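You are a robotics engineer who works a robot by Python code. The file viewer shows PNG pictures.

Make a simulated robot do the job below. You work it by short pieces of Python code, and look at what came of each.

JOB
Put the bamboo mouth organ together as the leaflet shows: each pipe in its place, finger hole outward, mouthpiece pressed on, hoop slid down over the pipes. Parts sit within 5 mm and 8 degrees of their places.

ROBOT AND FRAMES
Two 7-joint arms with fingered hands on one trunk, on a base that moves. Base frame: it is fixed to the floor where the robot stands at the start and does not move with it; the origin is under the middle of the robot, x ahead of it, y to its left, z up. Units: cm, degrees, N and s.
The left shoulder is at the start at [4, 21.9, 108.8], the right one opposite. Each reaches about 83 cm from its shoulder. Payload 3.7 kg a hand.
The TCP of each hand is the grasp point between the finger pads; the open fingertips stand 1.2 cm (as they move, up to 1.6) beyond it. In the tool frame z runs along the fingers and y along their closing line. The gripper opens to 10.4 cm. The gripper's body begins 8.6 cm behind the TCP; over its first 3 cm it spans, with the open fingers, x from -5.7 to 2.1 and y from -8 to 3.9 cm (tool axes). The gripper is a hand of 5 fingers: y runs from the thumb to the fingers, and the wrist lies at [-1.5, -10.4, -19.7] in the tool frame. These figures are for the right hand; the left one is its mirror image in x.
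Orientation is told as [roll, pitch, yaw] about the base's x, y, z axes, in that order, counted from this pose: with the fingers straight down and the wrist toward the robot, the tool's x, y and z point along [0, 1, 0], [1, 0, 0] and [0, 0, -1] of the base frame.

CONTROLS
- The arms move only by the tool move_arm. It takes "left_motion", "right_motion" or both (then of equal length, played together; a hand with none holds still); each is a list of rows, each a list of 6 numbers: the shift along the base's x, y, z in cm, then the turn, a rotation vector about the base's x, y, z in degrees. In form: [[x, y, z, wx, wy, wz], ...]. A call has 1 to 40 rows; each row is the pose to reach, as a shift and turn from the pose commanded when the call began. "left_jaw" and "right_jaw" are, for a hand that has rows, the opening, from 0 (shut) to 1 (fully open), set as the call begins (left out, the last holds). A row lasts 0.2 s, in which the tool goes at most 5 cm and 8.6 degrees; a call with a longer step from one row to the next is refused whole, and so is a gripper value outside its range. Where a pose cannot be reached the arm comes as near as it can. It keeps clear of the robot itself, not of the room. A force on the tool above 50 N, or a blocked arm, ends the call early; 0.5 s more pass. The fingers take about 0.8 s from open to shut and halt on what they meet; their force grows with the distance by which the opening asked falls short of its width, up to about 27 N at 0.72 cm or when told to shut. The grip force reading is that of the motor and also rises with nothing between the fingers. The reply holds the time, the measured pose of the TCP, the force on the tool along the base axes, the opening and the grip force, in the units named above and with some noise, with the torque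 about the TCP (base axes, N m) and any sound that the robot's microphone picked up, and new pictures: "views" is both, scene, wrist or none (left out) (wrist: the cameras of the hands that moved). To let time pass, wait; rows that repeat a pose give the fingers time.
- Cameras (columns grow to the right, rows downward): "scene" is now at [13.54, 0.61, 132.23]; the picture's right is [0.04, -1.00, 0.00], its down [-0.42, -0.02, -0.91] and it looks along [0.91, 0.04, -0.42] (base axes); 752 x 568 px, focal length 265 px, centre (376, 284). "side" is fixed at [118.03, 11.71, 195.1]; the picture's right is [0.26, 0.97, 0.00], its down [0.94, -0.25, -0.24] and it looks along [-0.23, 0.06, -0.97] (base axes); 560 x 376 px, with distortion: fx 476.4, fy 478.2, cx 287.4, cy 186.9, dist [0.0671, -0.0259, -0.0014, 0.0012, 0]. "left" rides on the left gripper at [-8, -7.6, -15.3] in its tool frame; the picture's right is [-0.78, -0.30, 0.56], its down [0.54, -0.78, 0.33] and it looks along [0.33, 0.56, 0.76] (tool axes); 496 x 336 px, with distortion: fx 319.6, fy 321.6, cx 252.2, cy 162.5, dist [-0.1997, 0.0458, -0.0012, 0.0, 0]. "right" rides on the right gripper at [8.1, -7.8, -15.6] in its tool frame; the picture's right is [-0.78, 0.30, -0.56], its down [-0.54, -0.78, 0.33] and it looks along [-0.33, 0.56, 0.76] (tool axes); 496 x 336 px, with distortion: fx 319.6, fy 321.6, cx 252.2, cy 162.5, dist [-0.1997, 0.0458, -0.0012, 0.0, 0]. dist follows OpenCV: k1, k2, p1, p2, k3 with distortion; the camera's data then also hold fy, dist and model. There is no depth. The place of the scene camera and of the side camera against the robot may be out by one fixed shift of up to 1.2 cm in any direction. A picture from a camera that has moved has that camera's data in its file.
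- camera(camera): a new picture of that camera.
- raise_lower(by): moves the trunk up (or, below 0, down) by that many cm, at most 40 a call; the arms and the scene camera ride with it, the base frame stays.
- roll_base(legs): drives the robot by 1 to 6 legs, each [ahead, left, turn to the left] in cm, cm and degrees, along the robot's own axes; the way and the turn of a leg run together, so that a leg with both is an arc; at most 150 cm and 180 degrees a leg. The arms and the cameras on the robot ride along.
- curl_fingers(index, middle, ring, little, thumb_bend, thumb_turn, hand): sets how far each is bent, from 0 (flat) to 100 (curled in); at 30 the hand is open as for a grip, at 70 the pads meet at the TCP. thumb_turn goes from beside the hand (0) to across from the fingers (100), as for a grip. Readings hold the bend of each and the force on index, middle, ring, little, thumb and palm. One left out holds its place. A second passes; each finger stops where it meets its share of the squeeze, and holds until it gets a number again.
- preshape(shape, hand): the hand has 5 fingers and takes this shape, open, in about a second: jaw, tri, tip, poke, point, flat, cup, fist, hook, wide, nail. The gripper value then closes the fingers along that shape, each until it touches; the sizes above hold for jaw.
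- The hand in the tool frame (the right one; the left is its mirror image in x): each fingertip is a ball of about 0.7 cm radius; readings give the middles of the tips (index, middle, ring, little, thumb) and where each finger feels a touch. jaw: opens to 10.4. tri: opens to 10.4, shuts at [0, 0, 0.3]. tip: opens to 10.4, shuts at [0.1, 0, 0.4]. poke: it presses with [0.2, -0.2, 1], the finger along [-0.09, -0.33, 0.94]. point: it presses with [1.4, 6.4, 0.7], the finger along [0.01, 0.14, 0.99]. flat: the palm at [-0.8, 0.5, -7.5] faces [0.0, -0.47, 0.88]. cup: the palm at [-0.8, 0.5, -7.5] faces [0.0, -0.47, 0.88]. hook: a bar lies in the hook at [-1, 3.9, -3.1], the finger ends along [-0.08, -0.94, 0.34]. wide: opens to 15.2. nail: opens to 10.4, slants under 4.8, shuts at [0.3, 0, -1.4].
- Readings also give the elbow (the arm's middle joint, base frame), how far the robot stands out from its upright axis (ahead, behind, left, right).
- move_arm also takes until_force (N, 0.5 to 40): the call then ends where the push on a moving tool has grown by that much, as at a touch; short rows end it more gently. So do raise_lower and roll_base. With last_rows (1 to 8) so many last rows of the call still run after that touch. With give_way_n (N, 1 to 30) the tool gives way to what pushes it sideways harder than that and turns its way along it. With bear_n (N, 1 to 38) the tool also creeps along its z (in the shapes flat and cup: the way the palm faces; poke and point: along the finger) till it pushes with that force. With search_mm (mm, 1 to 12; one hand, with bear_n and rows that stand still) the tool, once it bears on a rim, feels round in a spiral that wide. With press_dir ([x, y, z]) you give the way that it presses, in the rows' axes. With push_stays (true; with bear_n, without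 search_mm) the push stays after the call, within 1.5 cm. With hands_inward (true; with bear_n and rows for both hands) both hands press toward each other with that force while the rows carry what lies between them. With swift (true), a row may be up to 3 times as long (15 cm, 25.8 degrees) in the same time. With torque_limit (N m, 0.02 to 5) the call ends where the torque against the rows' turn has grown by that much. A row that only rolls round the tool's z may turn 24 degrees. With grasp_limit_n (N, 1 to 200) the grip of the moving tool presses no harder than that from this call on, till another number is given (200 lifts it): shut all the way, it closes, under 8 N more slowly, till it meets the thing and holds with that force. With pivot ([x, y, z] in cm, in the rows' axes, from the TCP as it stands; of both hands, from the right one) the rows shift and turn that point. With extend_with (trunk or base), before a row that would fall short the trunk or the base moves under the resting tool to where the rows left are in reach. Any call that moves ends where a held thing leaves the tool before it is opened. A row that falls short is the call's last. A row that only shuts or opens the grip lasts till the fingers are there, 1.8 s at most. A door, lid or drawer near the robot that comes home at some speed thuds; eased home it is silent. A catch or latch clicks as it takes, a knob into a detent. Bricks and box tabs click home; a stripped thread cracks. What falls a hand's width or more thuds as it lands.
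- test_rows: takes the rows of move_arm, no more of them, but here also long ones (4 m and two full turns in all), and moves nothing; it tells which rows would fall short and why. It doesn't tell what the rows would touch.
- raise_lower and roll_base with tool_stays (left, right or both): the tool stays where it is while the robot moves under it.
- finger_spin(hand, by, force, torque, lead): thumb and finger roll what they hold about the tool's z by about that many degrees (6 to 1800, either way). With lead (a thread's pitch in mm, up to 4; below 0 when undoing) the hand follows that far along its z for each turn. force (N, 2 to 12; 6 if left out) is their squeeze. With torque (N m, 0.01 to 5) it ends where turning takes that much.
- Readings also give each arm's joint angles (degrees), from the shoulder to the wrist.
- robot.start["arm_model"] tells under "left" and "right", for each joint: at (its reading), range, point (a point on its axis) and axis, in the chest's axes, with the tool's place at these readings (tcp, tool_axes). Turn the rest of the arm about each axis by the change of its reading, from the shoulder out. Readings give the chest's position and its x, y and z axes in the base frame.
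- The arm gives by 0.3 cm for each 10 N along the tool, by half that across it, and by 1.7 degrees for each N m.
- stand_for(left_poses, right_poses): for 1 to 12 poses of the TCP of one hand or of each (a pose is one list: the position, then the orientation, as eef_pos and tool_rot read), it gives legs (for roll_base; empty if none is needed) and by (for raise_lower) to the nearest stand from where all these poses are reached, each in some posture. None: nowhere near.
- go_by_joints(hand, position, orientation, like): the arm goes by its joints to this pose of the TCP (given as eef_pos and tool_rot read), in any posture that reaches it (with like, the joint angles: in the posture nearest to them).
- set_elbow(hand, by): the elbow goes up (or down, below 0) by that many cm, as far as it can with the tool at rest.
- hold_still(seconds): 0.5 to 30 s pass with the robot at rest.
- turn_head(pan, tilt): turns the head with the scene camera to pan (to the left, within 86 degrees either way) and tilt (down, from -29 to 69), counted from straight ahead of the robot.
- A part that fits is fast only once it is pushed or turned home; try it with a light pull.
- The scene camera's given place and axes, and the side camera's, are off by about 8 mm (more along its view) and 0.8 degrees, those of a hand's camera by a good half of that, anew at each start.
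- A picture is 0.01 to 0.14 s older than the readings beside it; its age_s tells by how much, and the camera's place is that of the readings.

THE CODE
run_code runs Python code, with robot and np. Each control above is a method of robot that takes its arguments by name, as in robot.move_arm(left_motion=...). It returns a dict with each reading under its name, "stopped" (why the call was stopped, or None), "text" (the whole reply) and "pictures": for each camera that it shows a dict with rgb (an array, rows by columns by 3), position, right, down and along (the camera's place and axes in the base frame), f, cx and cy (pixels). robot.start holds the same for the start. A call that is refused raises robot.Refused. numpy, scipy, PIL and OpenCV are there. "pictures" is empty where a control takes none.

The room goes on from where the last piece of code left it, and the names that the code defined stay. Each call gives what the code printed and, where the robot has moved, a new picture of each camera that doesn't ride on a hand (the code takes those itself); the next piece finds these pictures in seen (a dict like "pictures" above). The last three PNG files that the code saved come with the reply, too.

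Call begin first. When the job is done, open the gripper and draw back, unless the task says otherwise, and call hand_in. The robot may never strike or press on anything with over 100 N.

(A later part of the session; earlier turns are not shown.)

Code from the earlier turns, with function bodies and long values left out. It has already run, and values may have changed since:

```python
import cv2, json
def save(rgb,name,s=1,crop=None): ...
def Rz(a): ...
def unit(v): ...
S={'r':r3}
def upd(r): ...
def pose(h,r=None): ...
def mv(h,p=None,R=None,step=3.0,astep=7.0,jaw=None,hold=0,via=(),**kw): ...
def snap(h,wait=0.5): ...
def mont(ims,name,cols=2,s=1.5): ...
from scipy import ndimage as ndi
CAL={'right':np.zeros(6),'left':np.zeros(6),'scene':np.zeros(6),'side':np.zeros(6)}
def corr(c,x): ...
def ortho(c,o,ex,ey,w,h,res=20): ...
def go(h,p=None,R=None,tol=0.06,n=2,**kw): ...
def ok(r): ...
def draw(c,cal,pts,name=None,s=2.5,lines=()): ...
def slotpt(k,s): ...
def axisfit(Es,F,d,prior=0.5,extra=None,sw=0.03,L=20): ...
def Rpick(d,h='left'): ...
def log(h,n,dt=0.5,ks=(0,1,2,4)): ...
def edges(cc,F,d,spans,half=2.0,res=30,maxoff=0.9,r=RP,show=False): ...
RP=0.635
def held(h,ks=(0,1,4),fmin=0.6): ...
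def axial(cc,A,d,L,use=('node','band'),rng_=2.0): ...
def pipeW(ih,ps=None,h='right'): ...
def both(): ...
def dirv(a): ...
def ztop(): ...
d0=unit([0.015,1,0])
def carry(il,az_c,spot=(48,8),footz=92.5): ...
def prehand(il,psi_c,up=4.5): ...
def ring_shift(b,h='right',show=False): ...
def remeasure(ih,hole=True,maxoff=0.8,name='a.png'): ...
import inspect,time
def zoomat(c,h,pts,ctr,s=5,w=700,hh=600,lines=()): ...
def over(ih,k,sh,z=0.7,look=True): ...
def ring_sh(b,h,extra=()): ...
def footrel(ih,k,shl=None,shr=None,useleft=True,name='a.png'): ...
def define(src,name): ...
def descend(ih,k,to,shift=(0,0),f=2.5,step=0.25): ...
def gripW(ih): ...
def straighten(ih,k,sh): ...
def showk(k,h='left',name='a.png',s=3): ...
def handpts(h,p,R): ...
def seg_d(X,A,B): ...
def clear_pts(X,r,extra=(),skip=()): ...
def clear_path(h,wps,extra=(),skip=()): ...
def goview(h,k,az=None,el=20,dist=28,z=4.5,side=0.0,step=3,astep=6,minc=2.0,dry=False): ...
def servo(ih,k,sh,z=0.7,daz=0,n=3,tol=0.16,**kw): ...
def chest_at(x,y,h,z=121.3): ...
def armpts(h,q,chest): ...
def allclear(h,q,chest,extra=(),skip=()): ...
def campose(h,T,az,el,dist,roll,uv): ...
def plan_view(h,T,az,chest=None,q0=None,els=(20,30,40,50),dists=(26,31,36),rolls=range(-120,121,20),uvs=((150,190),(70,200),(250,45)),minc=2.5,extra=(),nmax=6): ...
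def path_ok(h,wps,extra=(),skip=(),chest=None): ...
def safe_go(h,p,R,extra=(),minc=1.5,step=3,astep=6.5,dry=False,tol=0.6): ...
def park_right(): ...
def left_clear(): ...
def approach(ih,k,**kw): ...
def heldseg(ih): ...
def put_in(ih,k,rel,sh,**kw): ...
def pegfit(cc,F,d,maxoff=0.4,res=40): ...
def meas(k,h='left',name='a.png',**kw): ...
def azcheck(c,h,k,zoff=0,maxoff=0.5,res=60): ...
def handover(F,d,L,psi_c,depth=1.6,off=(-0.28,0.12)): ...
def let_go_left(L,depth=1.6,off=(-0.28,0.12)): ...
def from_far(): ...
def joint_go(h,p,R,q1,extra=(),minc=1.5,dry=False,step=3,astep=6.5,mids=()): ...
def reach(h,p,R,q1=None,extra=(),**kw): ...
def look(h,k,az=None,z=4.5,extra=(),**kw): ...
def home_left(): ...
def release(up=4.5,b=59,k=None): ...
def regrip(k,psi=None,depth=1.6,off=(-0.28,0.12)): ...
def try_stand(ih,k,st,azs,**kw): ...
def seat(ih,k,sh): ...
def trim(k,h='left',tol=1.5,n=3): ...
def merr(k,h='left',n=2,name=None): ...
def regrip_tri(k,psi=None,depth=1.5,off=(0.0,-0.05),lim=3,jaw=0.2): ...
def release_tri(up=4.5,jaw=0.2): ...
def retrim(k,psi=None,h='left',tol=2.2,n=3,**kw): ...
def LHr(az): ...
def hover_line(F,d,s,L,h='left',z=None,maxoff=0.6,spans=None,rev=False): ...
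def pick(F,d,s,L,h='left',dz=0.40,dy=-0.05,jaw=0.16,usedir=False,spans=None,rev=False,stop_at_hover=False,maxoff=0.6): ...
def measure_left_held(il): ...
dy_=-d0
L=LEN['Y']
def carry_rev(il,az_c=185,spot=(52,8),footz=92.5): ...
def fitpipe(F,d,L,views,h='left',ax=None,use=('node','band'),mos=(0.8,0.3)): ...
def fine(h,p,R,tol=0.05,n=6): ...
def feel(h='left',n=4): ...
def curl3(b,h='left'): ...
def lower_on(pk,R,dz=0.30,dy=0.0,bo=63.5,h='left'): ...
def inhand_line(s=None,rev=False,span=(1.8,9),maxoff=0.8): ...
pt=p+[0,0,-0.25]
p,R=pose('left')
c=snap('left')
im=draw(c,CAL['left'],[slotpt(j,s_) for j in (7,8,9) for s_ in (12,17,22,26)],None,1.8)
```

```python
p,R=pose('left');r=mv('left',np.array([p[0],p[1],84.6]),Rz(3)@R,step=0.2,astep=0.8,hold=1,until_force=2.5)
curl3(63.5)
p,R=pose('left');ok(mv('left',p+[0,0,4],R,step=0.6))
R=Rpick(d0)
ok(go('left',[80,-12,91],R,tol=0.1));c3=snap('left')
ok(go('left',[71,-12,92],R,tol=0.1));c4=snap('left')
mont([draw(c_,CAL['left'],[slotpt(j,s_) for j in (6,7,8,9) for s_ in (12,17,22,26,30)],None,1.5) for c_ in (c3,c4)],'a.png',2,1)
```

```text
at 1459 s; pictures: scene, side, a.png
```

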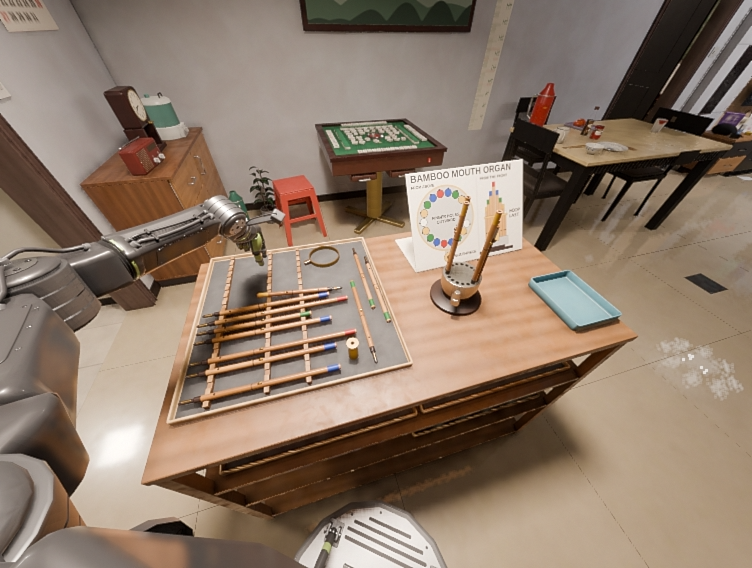

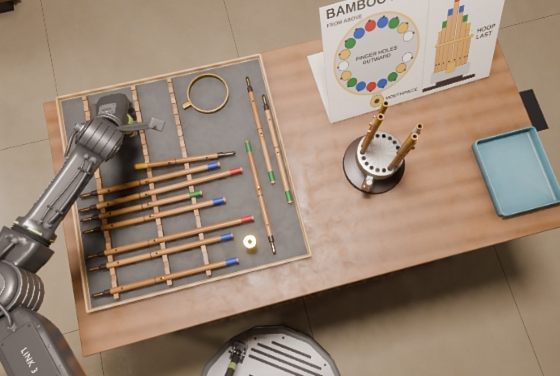

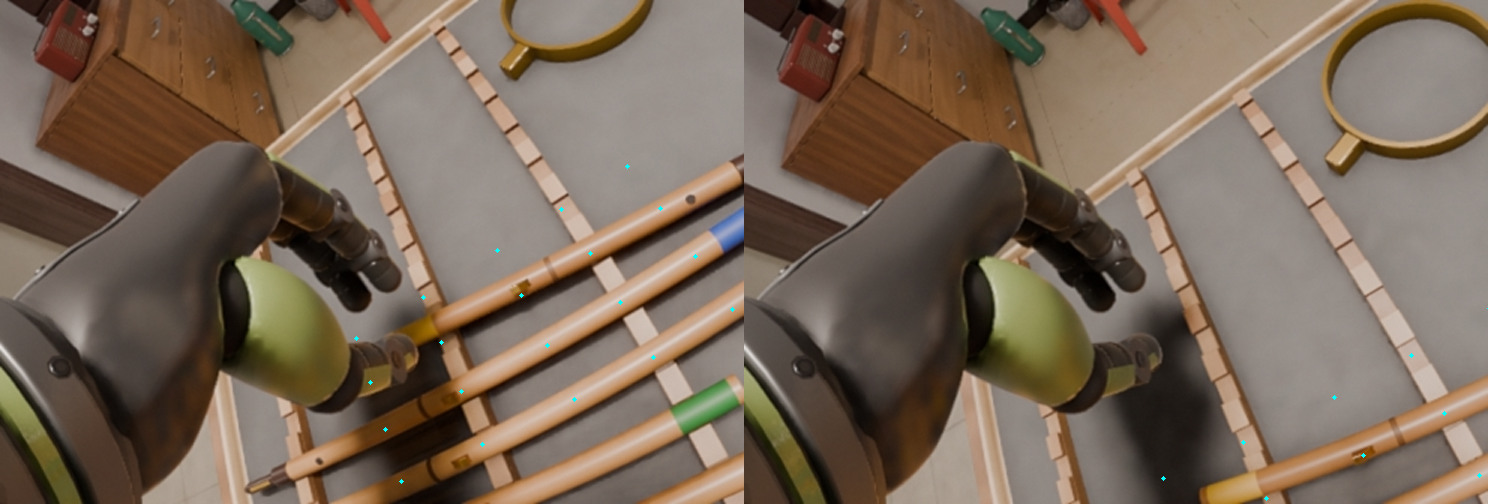

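```python
curl3(70)
ok(go('left',[75.4,-9.5,87.5],R,tol=0.1));ok(mv('left',np.array([75.4,-9.5,84.85]),R,step=0.5,until_force=3,hold=1))
for x_ in (76.6,77.0,77.3):
    r=mv('left',np.array([x_,-9.5,84.85]),R,step=0.15,until_force=2.5,hold=1);print(pose('left')[0],r['left_finger forces'],r['left_contact_force'])
p,R=pose('left');mv('left',p+[-0.6,0,4],R,step=0.6)
ok(go('left',[80,-12,91],R,tol=0.1));c3=snap('left')
ok(go('left',[74,-10,92],R,tol=0.1));c4=snap('left')
mont([draw(c_,CAL['left'],[slotpt(j,s_) for j in (6,7,8,9) for s_ in (12,17,22,26,30)],None,1.5) for c_ in (c3,c4)],'a.png',2,1)
```

```text
[76.58 -9.42 84.92] [0.0, 0.0, 0.0, 0.0, 0.0, 0.0] [-0.3, 0.6, -0.8]
[76.91 -9.57 84.73] [0.0, 0.1, 0.0, 0.1, 0.0, 0.1] [0.4, -0.3, 0.9]
[77.38 -9.38 84.96] [0.1, 0.0, 0.1, 0.0, 0.4, 0.1] [-0.2, -0.6, -0.3]
at 1476 s; pictures: scene, side, a.png
```

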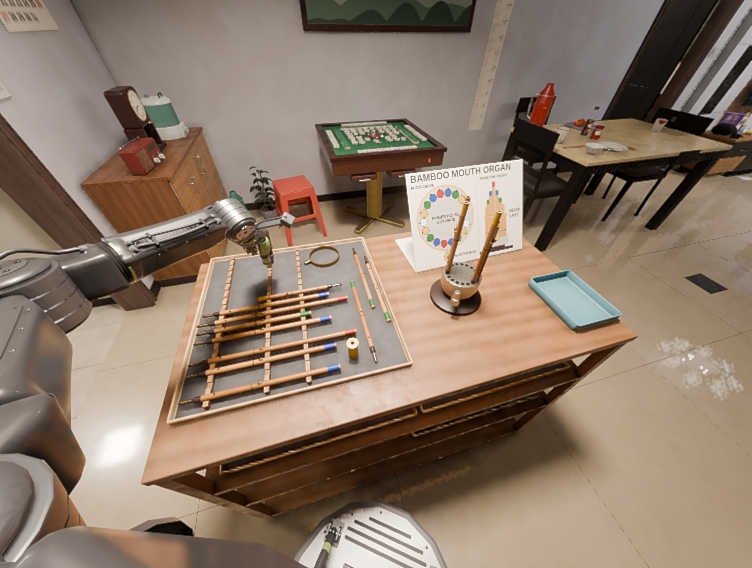

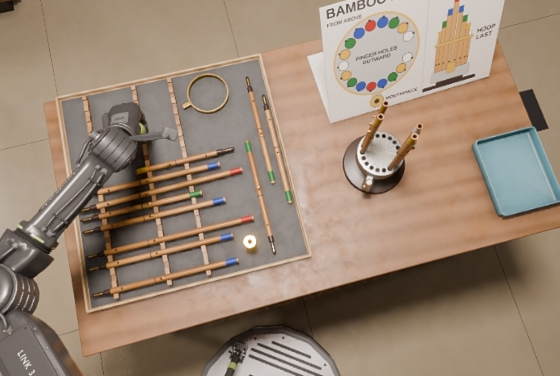

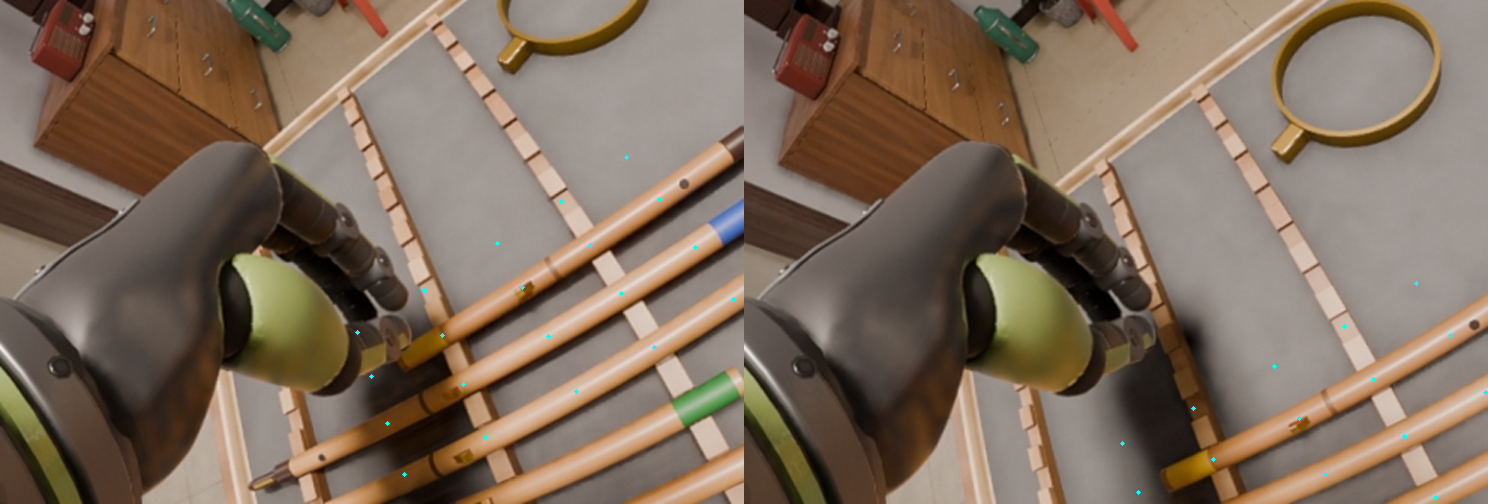

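```python
def pick(F,d,s,L,dz=0.32,dy=0.0,usedir=False,rev=False,spans=None,maxoff=0.6,b1=67.5,b2=68.5,hover=True,bo=63.5):
    h='left';sg=-1 if rev else 1;R=Rpick(sg*d,h);pk=F+s*d
    if hover:
        curl3(bo)
        ok(go(h,pk+[0,0,3.2],R,via=[(pk+[2,0,9],R)] if pose(h)[0][2]>pk[2]+9 else [],tol=0.1))
        F2,d2,E,c=hover_line(F,d,s,L,h,spans=spans,rev=rev,maxoff=maxoff);sm=(E['sa']+E['sb'])/2
        if usedir: d=d2;F=F2;R=Rpick(sg*d,h)
        else: F=F2+sm*d2-sm*d
    pk=F+s*d;S['pick']=(F,d);pt=lower_on(pk,R,dz,dy,bo)
    for i in range(3):
        curl3(b1);dzs,ff,T=feel()
        if np.isnan(dzs).any() and np.isnan(dzs).sum()>1: raise RuntimeError('no grip')
        e=0.5*np.nanmean(dzs[:2])+0.5*dzs[2]
        if abs(e)<0.075: break
        print('height off by %.2f'%(1.8*e));curl3(bo);pt=pose(h)[0]+R[:,2]*np.clip(1.8*e,-0.3,0.3);mv(h,pt,R,hold=1);print(fine(h,pt,R))
    curl3(b2);feel(n=2)
    if not held(h): raise RuntimeError('no grip')
    p,R=pose(h);ok(mv(h,p+[0,0,0.6],R,step=0.25));feel(n=3)
    if not held(h): raise RuntimeError('lost grip')
    inhand_line(span=(1.8,8));save(snap('left')['rgb'],'a.png',1.3)
    return dict(L=L,F=np.array([sg*s,0.02,0.32]),d=np.array([-sg*1.,0,0]),s=s,rev=rev)
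def shake(n=3,a=1.6):
    rows=[]
    for i in range(n): rows+=[[0,0,a,0,0,0],[0,0,a,0,0,0],[0,0,0,0,0,0],[0,0,0,0,0,0]]
    r=upd(robot.move_arm(left_motion=rows));print(r['stopped']);feel(n=2);inhand_line(span=(1.8,8))
Fy=slotpt(7,37.7);print(Fy)
il=pick(Fy,dy_,13.7,L,rev=True,usedir=True)
shake()
```

```text
[79.63  8.27 84.2 ]
hover: lateral [-0.06  0.05] w [0.61 0.67] axial -0.51 {'collar': -0.5} dir [ 0. -1.  0.]
at [-0.04 -0.14  0.03] [0.0, 0.0, 0.1, 0.0, 2.2, 0.0]
  t 1487.6 z 84.55 Fz 0.07 ff [0.  0.6 0.6] tipz [0.46 0.43 0.4 ] touchz [ nan 0.41 0.33] dz [  nan -0.02 -0.07] y [  nan  0.47 -0.74] b [67.0, 67.0, 68.0]
  t 1489.6 z 84.55 Fz -0.05 ff [2.1 2.2 4.4] tipz [0.55 0.56 0.28] touchz [0.41 0.41 0.38] dz [-0.15 -0.16  0.1 ] y [ 0.63  0.63 -0.71] b [66.0, 66.0, 68.0]
  t 1492.0 z 85.11 Fz -0.26 ff [2.2 2.1 4.2] tipz [0.55 0.56 0.28] touchz [0.42 0.38 0.39] dz [-0.13 -0.18  0.11] y [ 0.61  0.6  -0.68] b [66.0, 66.0, 68.0]
offset at grip 0.17 along [ 0.    0.89 -0.46] slope 0.2 deg w [0.66 0.64]
None
  t 1496.8 z 85.23 Fz -0.24 ff [2.2 2.1 4.2] tipz [0.55 0.56 0.28] touchz [0.36 0.37 0.45] dz [-0.19 -0.19  0.17] y [ 0.61  0.64 -0.73] b [66.0, 66.0, 68.0]
offset at grip 0.18 along [-0.    0.89 -0.46] slope 0.3 deg w [0.65 0.62]
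at 1497 s; pictures: scene, side, a.png
```

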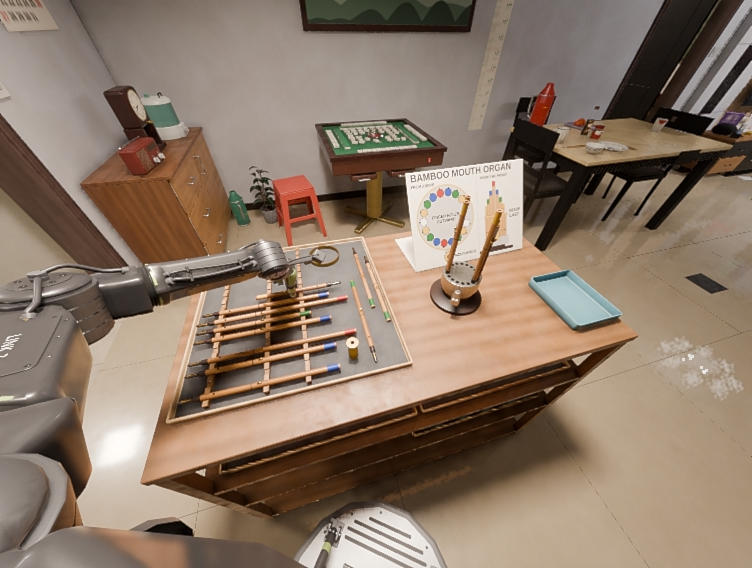

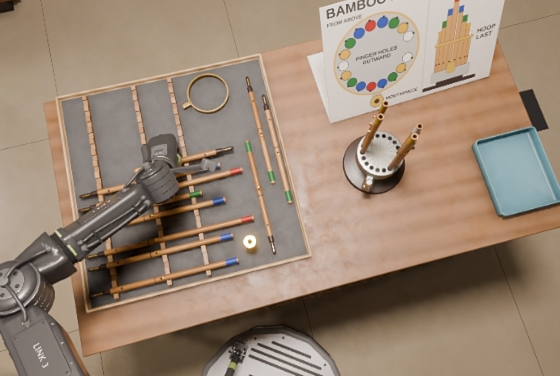

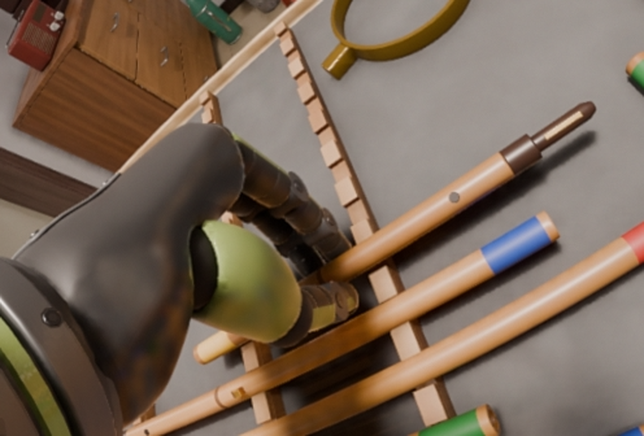

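```python
define(inspect.getsource(carry_rev).replace("step=2.2,astep=5)","step=1.5,astep=4)").replace("gstate('left',1)","feel(n=2)"),'carry_rev')
define(inspect.getsource(carry).replace("step=2.2,astep=5.5","step=1.5,astep=4").replace("gstate('left',1)","feel(n=2)"),'carry')
carry_rev(il,185,footz=92)
psi_c=-10
F,d=prehand(il,psi_c);print(F,d)
```

```text
(np.float64(1.984057999862293), np.float64(12.57177116501154), np.float64(1.5274950053421223e-06), array([  78.58,   47.76, -108.2 ,  125.63,  -35.76,  -52.35,   21.12])) every row is in reach
  t 1510.6 z 105.52 Fz -0.39 ff [2.2 2.  4.2] tipz [0.55 0.56 0.28] touchz [0.42 0.39 0.38] dz [-0.14 -0.18  0.09] y [ 0.58  0.6  -0.67] b [66.0, 66.0, 68.0]
[102.1, -21.93, 117.61] [82.5, 46.4, -113.2, 125.8, -36.5, -55.0, 24.4]
top in left tool [ 9.13 -0.6   0.43] res [-0.5  1.4 -0.7 -0.3  0.  -0.7  2.1  3.7 -0. ] ax {'collar': -0.03} [0.59 0.53] [0.6  0.55]
[101.53  20.8   90.89] [-0.02  0.02  1.  ]
at 1517 s; pictures: scene, side, a.png
```

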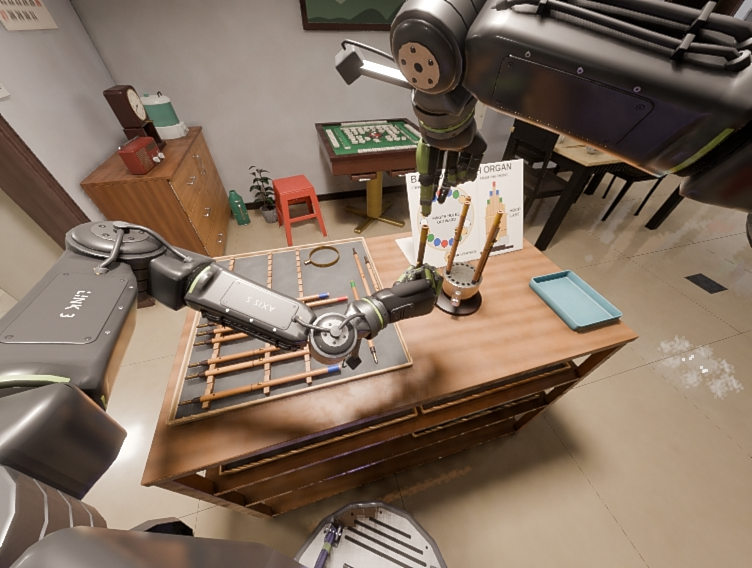

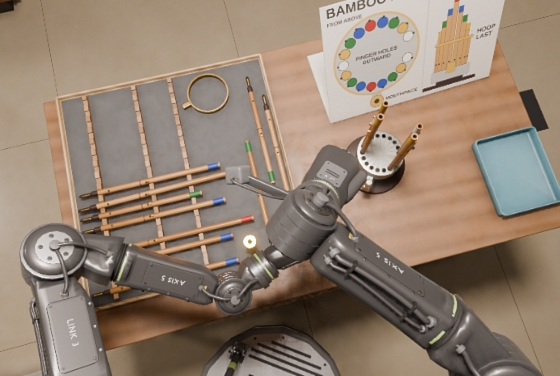

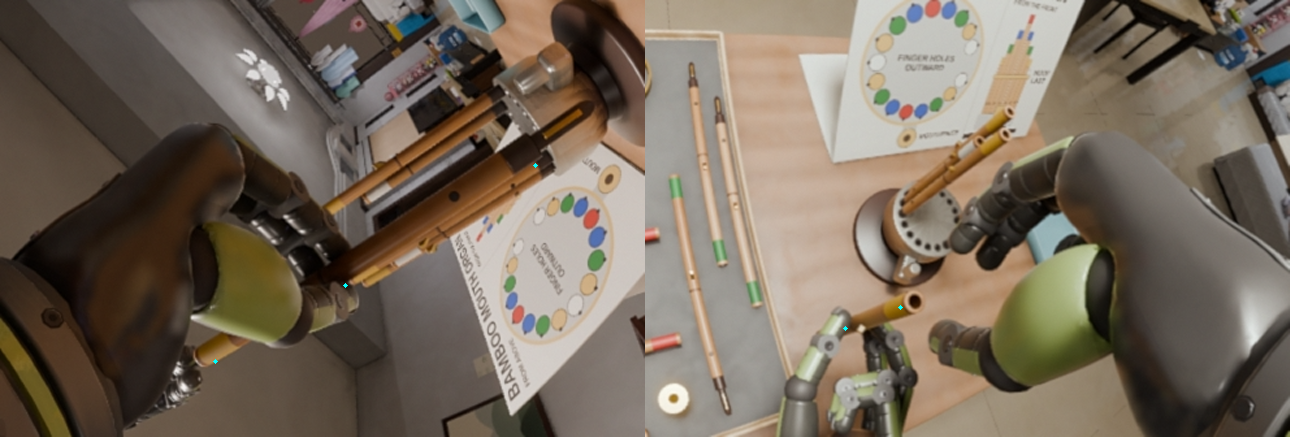

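```python
src=inspect.getsource(measure_left_held)
src=src.replace("F,d=pipeW(il,a['tcp'],'left');","F,d=pipeW(il,a['tcp'],'left');F=F+a['tcp'][1]@np.array([0,0.1,0]);")
src=src.replace("gp=F+s*d+a['tcp'][1]@np.array([0,0.15,-0.07])","gp=F+s*d")
src=src.replace("min(L-0.5,s+14))],maxoff=mo,","min(L-0.5,s+14))],maxoff=min(mo,mol),").replace("def measure_left_held(il):","def measure_left_held(il,mol=0.45):").replace("rng_=1.2","rng_=0.6")
define(src,'measure_left_held')
F,d=measure_left_held(il,0.3);print(F,d)
```

```text
top in left tool [10.06 -0.13  0.75] res [-0.2  0.8  0.1 -0.2  0.  -0.1  1.6  2.5 -0.1] ax {'collar': 0.06} [0.62 0.69] [0.61 0.65]
[101.59  20.64  91.83] [-0.02  0.05  1.  ]
at 1518 s; pictures: scene, side, a.png
```

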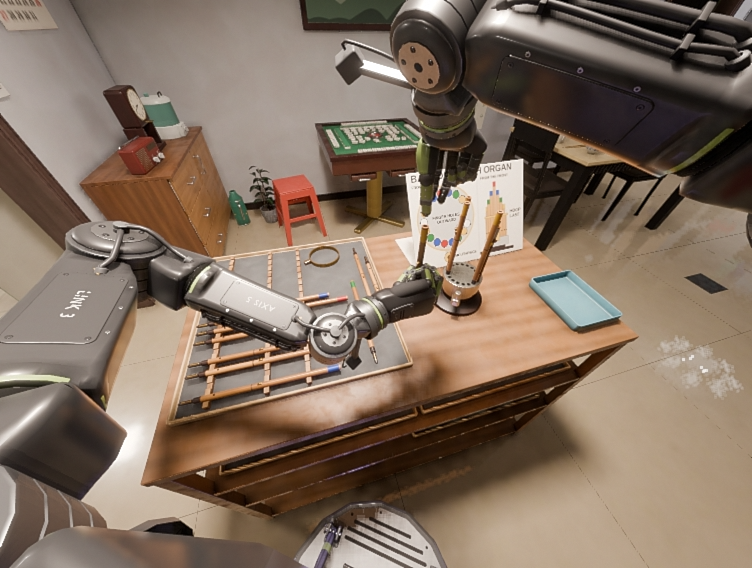

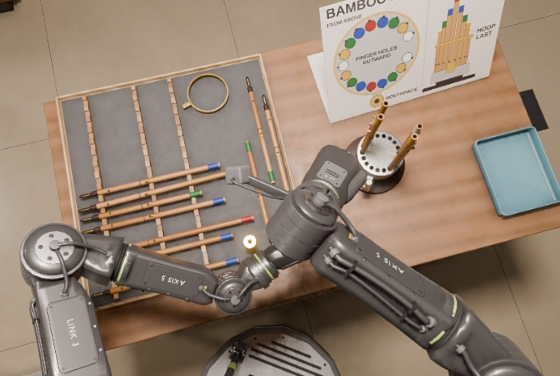

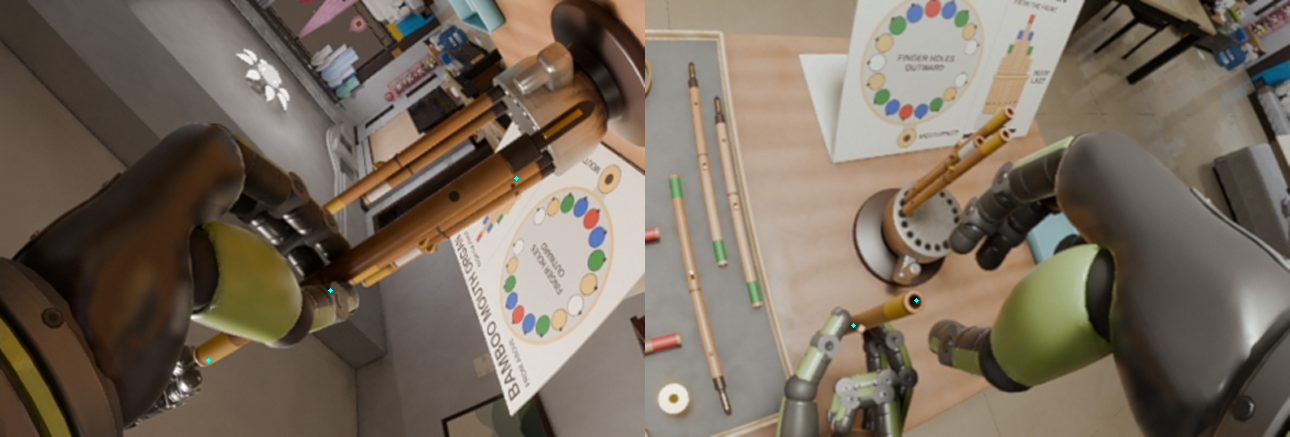

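```python
def measure_left_held(il,mol=None):
    L=il['L'];s=il['s'];a,b=both();p,R=a['tcp'];F,d=pipeW(il,a['tcp'],'left');ca=corr(a,CAL['left']);cb=corr(b,CAL['right']);rev=il.get('rev')
    at,sl=il['line'];n=R@np.array([0,0.893,-0.45]);g0=p+R@[0,-0.05,0.35];ex=-R[:,0]
    Pa=g0+2*ex+n*(at+2*sl);Pb=g0+8*ex+n*(at+8*sl)
    v=Pa-ca['position'];D=np.linalg.norm(v-(v@d)*d)
    El=dict(cam=ca['position'],N=unit(np.cross(Pa-ca['position'],Pb-ca['position'])),sa=s+(-2 if rev else 2),sb=s+(-8 if rev else 8),D=D,w=np.array([RP,RP]))
    gp=g0+at*n;F=gp-s*d
    def extra(A,dd):
        v=gp-A;return (v-(v@dd)*dd)/0.15
    for mo in (1.2,0.4):
        Er=edges(cb,F,d,[(max(s+2,L-12),L-1.0)],maxoff=mo,show=True)
        F,d,e=axisfit([El,Er],F,d,prior=2,extra=extra,sw=0.3,L=L)
        o=axial(ca,F,d,L,use=('collar',) if rev else (('node','band') if s<13 else ('band',)),rng_=0.7);F=F+o[0]*d
    print('top in left tool',R.T@(F+L*d-p),'res',np.round(e,1),'ax',o[2],Er['w'])
    mont([draw(a,CAL['left'],[F+s_*d for s_ in (4.3,14.3,L-3.05,L)],None,1.3),draw(b,CAL['right'],[F+s_*d for s_ in (14.3,L)],None,1.3)],'a.png',2,1)
    return F,d
src=inspect.getsource(pick).replace("    inhand_line(span=(1.8,8));","    at,n,E=inhand_line(span=(1.8,8));").replace("s=s,rev=rev)","s=s,rev=rev,line=(at,(E['off'][1]-E['off'][0])/(E['sb']-E['sa'])))")
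define(src,'pick')
il['line']=(0.175,np.radians(0.25))
F,d=measure_left_held(il);print(F,d)
```

```text
top in left tool [9.97 0.25 0.98] res [ 1.6 -0.4  0.1  1.1 -0.2 -0.   2.5 -3.   0.1] ax {'collar': 0.0} [0.62 0.67]
[101.58  22.22  91.73] [-0.02  0.    1.  ]
at 1518 s; pictures: scene, side, a.png
```

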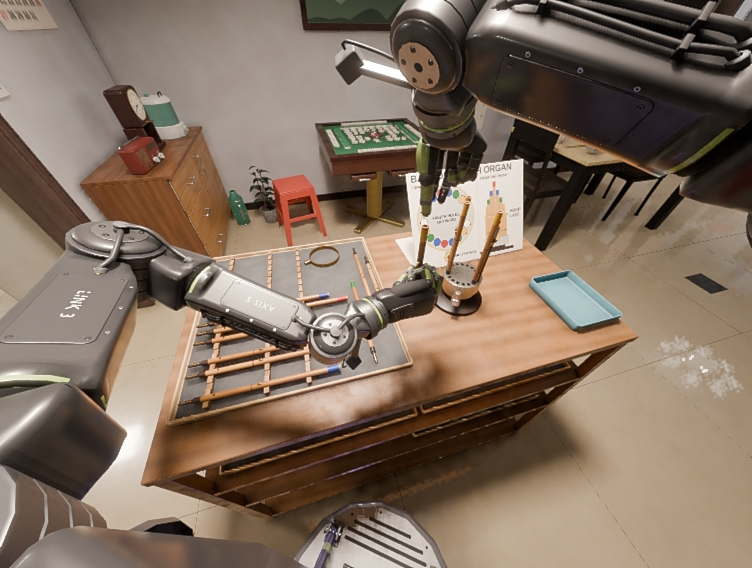

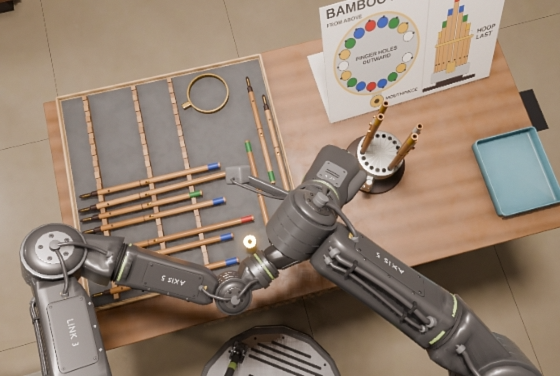

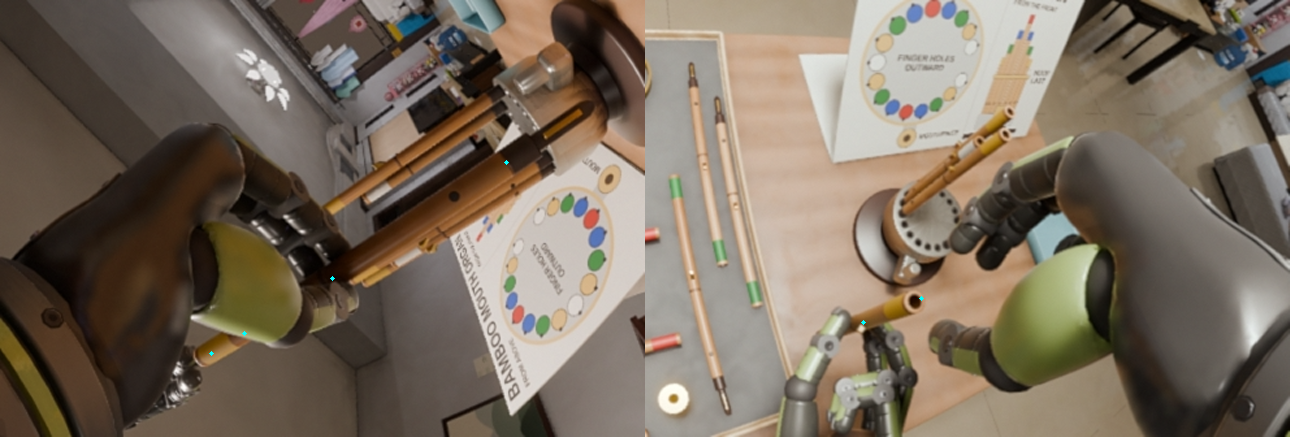

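```python
def top_centre(c,h,T,rng_=1.0,res=40):
    cc=corr(c,CAL[h]);W=2*rng_+2.2;o=np.array(T)-[W/2,W/2,0];im=ortho(cc,o,[1,0,0],[0,1,0],W,W,res)
    g=np.log(im[...,0].astype(float)+15);n=int(0.7*res);yy,xx=np.mgrid[-n:n+1,-n:n+1];rr=np.hypot(xx,yy)/res;an=np.arctan2(yy,xx)
    ins=cv2.filter2D(g,-1,(rr<0.3)/(rr<0.3).sum());sec=[]
    for j in range(8):
        m=(rr>0.44)&(rr<0.58)&(np.abs(np.angle(np.exp(1j*(an-j*np.pi/4))))<np.pi/8);sec.append(cv2.filter2D(g,-1,m/m.sum())-ins)
    sec=np.sort(np.array(sec),0);sc=ndi.gaussian_filter(sec[:4].mean(0)+0.3*sec.mean(0),1.5);b_=int(1.1*res);sc[:b_]=sc[-b_:]=-9;sc[:,:b_]=sc[:,-b_:]=-9
    j,i=np.unravel_index(np.argmax(sc),sc.shape);im=im.copy();cv2.circle(im,(int(i),int(j)),2,(0,255,255),-1)
    return o+np.array([i,j,0])/res,sc[j,i],im
def left_held(il):
    L=il['L'];s=il['s'];a,b=both();p,R=a['tcp'];F,d=pipeW(il,a['tcp'],'left');ca=corr(a,CAL['left']);rev=il.get('rev')
    at,sl=il['line'];gp=p+R@[0,-0.05+at/0.893*0.8,0.38];d=unit(d+R[:,1]*sl/0.893*(-1 if rev else 1));F=gp-s*d
    o=axial(ca,F,d,L,use=('collar',) if rev else (('node','band') if s<13 else ('band',)),rng_=0.7);F=F+o[0]*d
    T0=F+L*d;T,sc,im=top_centre(b,'right',T0,rng_=1.0+0.06*(L-s-8))
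    print('top seen',T-T0,'score %.2f'%sc,'ax',o[2],'in left tool',R.T@(T-p))
    d=unit(T-(gp+0.3*(T-T0)));F=T-L*d
    mont([draw(a,CAL['left'],[F+s_*d for s_ in (4.3,14.3,L-3.05,L)],None,1.1),draw(b,CAL['right'],[F+s_*d for s_ in (14.3,L)],None,1.1),im],'a.png',3,1)
    return F,d
define(inspect.getsource(prehand).replace("measure_left_held(il)","left_held(il)"),'prehand')
F,d=left_held(il);print(F,d)
```

```text
top seen [-0.41 -0.03  0.  ] score 1.64 ax {'collar': -0.2} in left tool [10.01 -0.17  0.72]
[101.92  21.93  91.77] [-0.04 -0.01  1.  ]
at 1519 s; pictures: scene, side, a.png
```

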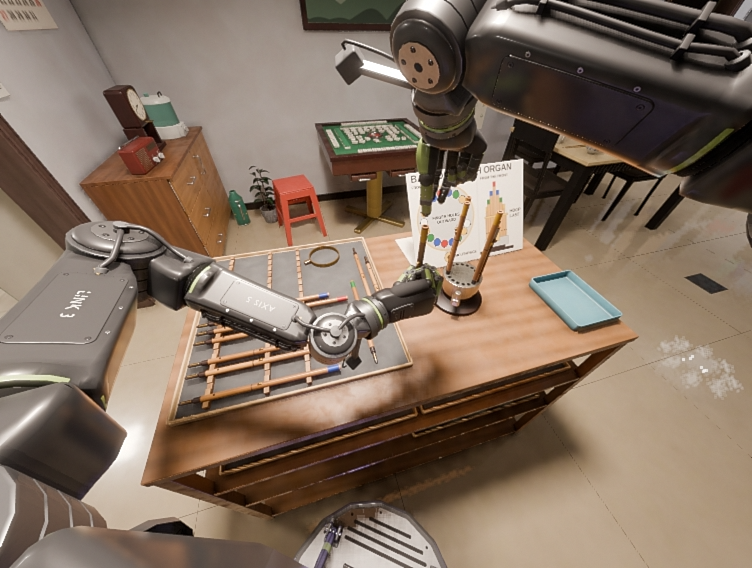

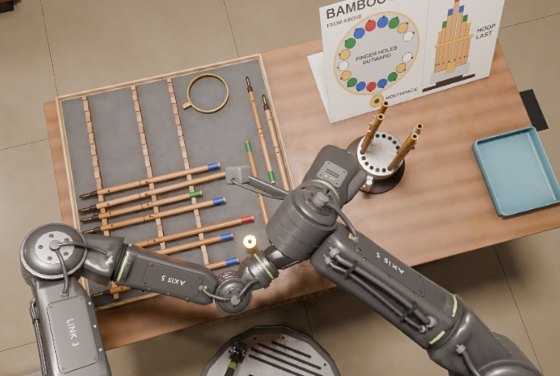

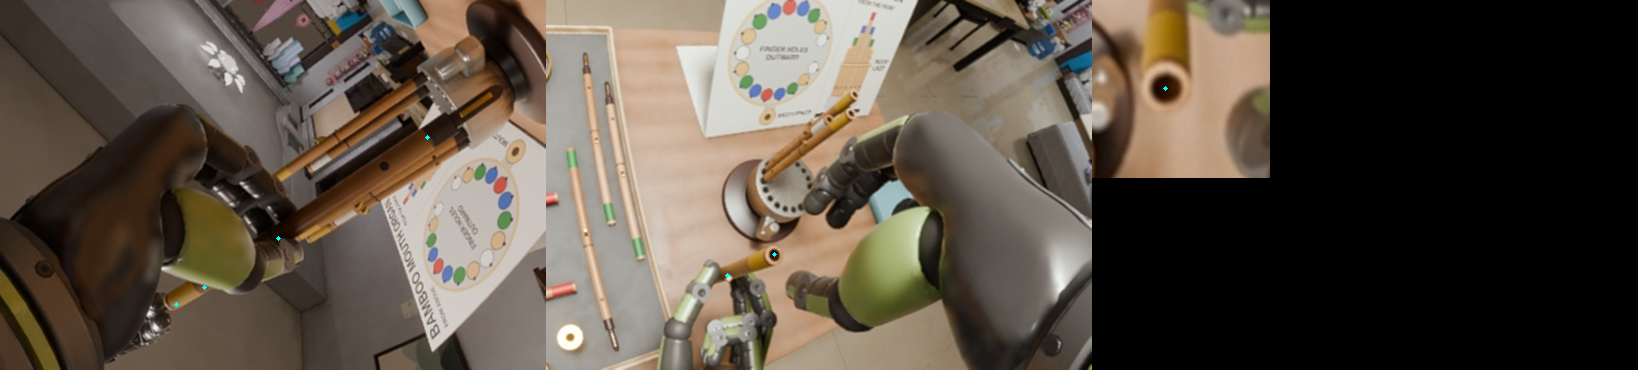

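```python
define(inspect.getsource(let_go_left).replace("upd(robot.move_arm(left_motion=[[0,0,0,0,0,0]]*3,left_jaw=0.33))","curl3(56)"),'let_go_left')
define(inspect.getsource(handover).replace("index=69,middle=69,thumb_bend=70","index=68.5,middle=68.5,thumb_bend=69.5").replace("    print('open tips',S['r']['right_fingertips'])\n","").replace(";print(S['r']['right_fingertips'])",""),'handover')
ih=handover(F,d,L,psi_c)
save(snap('right')['rgb'],'a.png',1.3)
```

```text
1526.8 ff [0.0, 0.1, 0.1, 0.0, 0.1, 0.0] b [58, 59, 100, 98, 66, 100] tips [[2.14, 0.37], [2.14, 0.39], [-1.18, 0.31]] touch [None, None, None] g 0.5 o 2.0
1527.3 ff [0.0, 0.0, 0.0, 0.0, 0.1, 0.0] b [59, 60, 100, 98, 68, 100] tips [[2.09, 0.42], [1.9, 0.37], [-0.98, 0.29]] touch [None, None, None] g 0.1 o 1.6
Traceback (most recent call last):
  File "code188", line 3, in <module>
    ih=handover(F,d,L,psi_c)
RuntimeError: right grip poor
at 1527 s; pictures: scene, side
```

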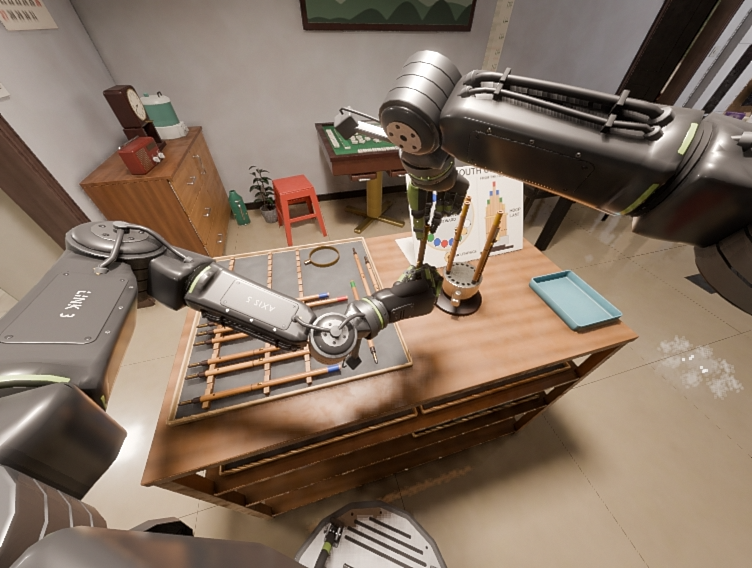

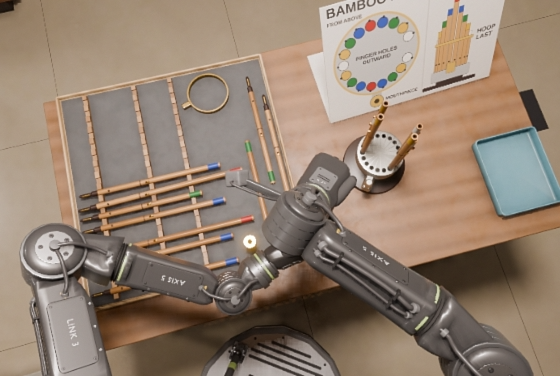

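```python
for i in range(5): log('right',1,ks=(0,1,4))
feel(n=1);a,b=both();mont([a['rgb'],b['rgb']],'a.png',2,1.5)
print(S['r']['right_finger forces'],S['r']['left_finger forces'],S['r']['right_mean force'])
```

```text
1527.8 ff [0.0, 0.1, 0.1, 0.1, 0.3, 0.1] b [60, 61, 100, 98, 69, 100] tips [[1.91, 0.4], [1.77, 0.41], [-0.91, 0.28]] touch [None, None, None] g 0.1 o 1.38
1528.3 ff [0.0, 0.0, 0.0, 0.1, 0.2, 0.0] b [62, 63, 100, 98, 69, 100] tips [[1.77, 0.3], [1.6, 0.45], [-0.91, 0.28]] touch [None, None, None] g 0.2 o 1.23
1528.8 ff [0.1, 0.0, 0.0, 0.0, 0.2, 0.0] b [63, 64, 100, 98, 69, 100] tips [[1.72, 0.39], [1.47, 0.35], [-0.91, 0.28]] touch [None, None, None] g 0.2 o 1.09
1529.3 ff [0.0, 0.2, 0.1, 0.0, 0.4, 0.0] b [64, 64, 100, 98, 69, 100] tips [[1.56, 0.41], [1.39, 0.36], [-0.91, 0.28]] touch [None, None, [0.01, -0.25, 0.34]] g 0.2 o 0.97
1529.8 ff [0.0, 0.4, 0.0, 0.1, 0.4, 0.1] b [65, 65, 100, 98, 69, 100] tips [[1.41, 0.41], [1.35, 0.48], [-1.02, 0.39]] touch [None, [-0.7, 0.81, 0.42], [-0.07, -0.21, 0.32]] g 0.8 o 0.89
  t 1530.3 z 105.6 Fz -0.13 ff [2.3 1.9 4.3] tipz [0.55 0.56 0.28] touchz [0.32 0.38 0.34] dz [-0.23 -0.18  0.06] y [ 0.64  0.58 -0.7 ] b [66.0, 66.0, 68.0]
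[0.2, 1.5, 0.1, 0.0, 2.0, 0.0] [2.2, 1.8, 0.0, 0.0, 4.3, 0.0] [0.18, 0.03, 0.53]
at 1531 s; pictures: scene, side, a.png
```

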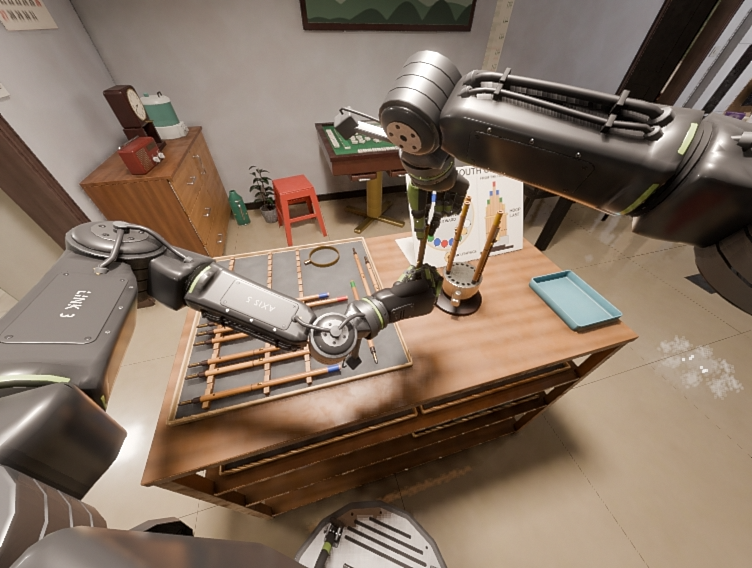

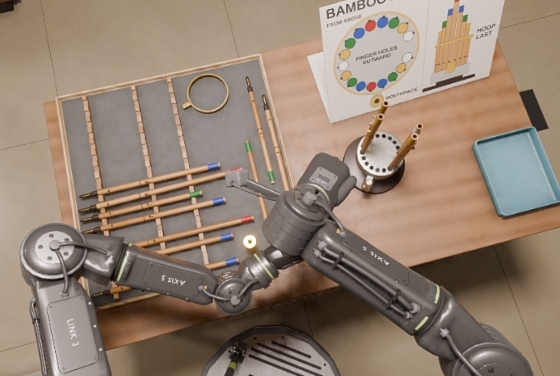

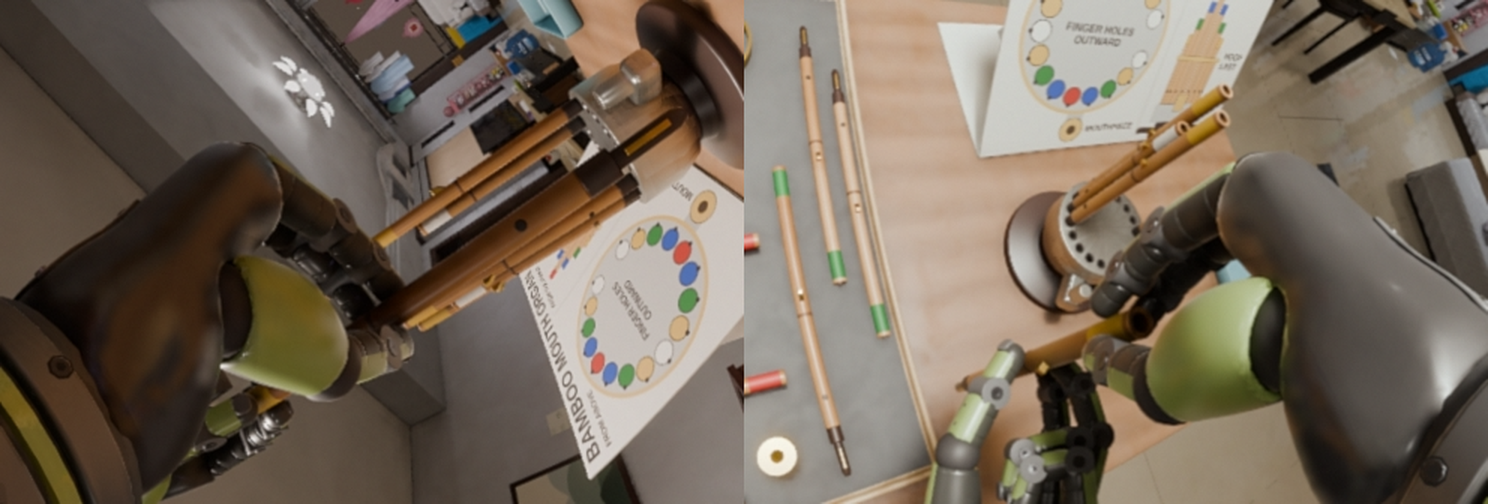

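```python
def settle_right(n=14):
    prev=None
    for i in range(n):
        r=upd(robot.hold_still(seconds=0.5));ff=np.array(r['right_finger forces'])[[0,1,4]];tp=np.array(r['right_fingertips'])[[0,1,4]]
        if prev is not None and ff[2]>2 and np.abs(tp-prev).max()<0.01 and i>=2: break
        prev=tp
    log('right',1,ks=(0,1,4));ff=S['r']['right_finger forces']
    return ff[4]>2.5 and ff[0]+ff[1]>2.5 and min(ff[:2])>0.7
src=inspect.getsource(handover)
src=src[:src.index("    upd(robot.curl_fingers(index=68.5")]+"""    upd(robot.curl_fingers(index=68.5,middle=68.5,thumb_bend=69.5,hand='right'))
    if not settle_right(): raise RuntimeError('right grip poor')
    return let_go_left(L,depth,off)
"""
define(src,'handover')
if settle_right(): ih=let_go_left(L)
```

```text
1533.4 ff [0.8, 1.7, 0.1, 0.0, 2.0, 0.0] b [66, 66, 100, 98, 68, 100] tips [[1.07, 0.41], [1.09, 0.48], [-1.0, 0.23]] touch [[0.08, 0.86, 0.37], [-0.81, 0.66, 0.35], [-0.04, -0.38, 0.25]] g 1.8 o 0.63
at 1533 s; pictures: scene, side
```

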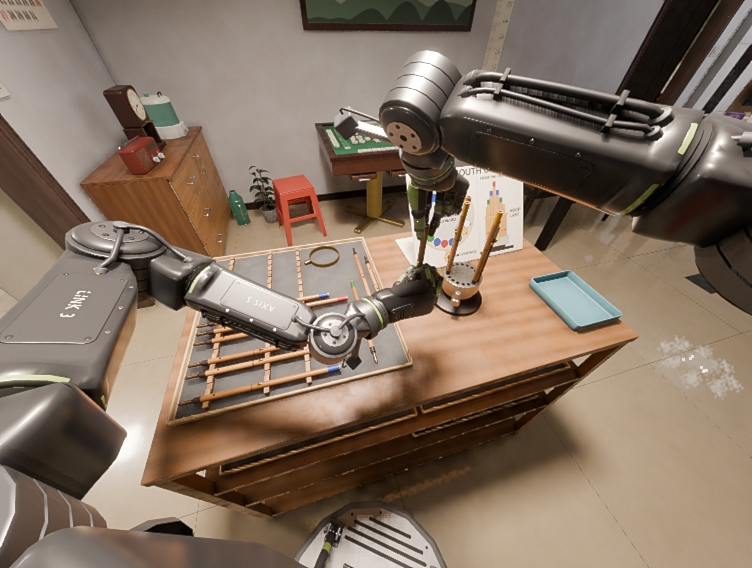

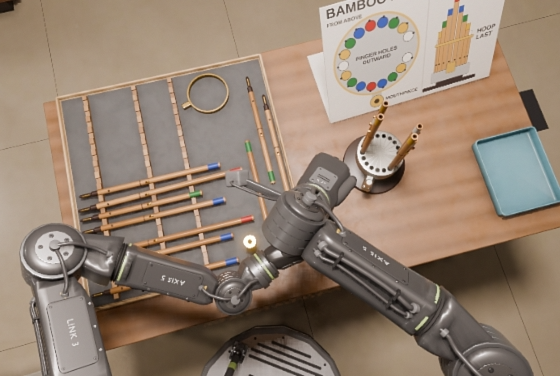

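```python
def setlim(h,n): upd(robot.move_arm(**{h+'_motion':[[0,0,0,0,0,0]]},grasp_limit_n=n))
setlim('right',11);print(S['r']['right_shape'])
upd(robot.curl_fingers(index=68.5,middle=68.5,thumb_bend=69.5,hand='right'))
define(inspect.getsource(handover).replace("    upd(robot.curl_fingers(index=55","    setlim('right',11);upd(robot.curl_fingers(index=55"),'handover')
if settle_right(): ih=let_go_left(L)
```

```text
fingers
1537.0 ff [0.3, 3.1, 0.0, 0.0, 3.5, 0.0] b [67, 68, 100, 100, 69, 100] tips [[1.03, 0.37], [1.01, 0.41], [-1.02, 0.35]] touch [[0.24, 0.6, 0.34], [-0.74, 0.58, 0.38], [-0.23, -0.37, 0.29]] g 3.5 o 0.68
at 1537 s; pictures: scene, side
```

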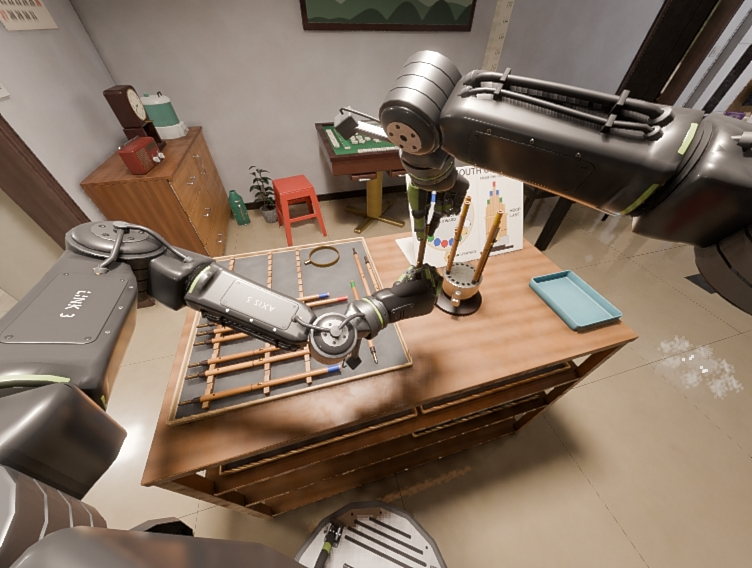

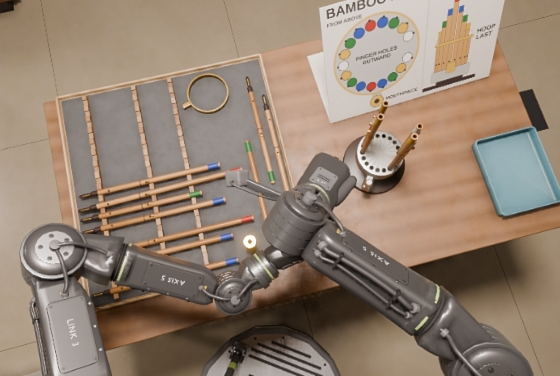

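```python
upd(robot.curl_fingers(index=70,hand='right'))
src=inspect.getsource(handover).replace("    if not settle_right(): raise","""    if not settle_right():
        ff=S['r']['right_finger forces']
        upd(robot.curl_fingers(hand='right',**({'index':70} if ff[0]<ff[1] else {'middle':70})))
    if not settle_right(): raise""")
define(src,'handover')
if settle_right():
    ih=let_go_left(L)
    save(snap('right')['rgb'],'a.png',1.3)
```

```text
1540.0 ff [2.6, 1.9, 0.0, 0.1, 3.6, 0.1] b [69, 68, 100, 100, 68, 100] tips [[0.83, 0.39], [1.01, 0.41], [-1.16, 0.3]] touch [[0.07, 0.35, 0.44], [-0.87, 0.48, 0.33], [-0.17, -0.47, 0.27]] g 4.5 o 0.51
1544.2 ff [2.7, 1.9, 0.0, 0.0, 3.6, 0.0] b [69, 67, 100, 100, 68, 100] tips [[0.83, 0.39], [1.01, 0.41], [-1.16, 0.3]] touch [[0.13, 0.43, 0.45], [-0.78, 0.54, 0.42], [-0.21, -0.5, 0.28]] g 4.0 o 0.51
at 1545 s; pictures: scene, side, a.png
```

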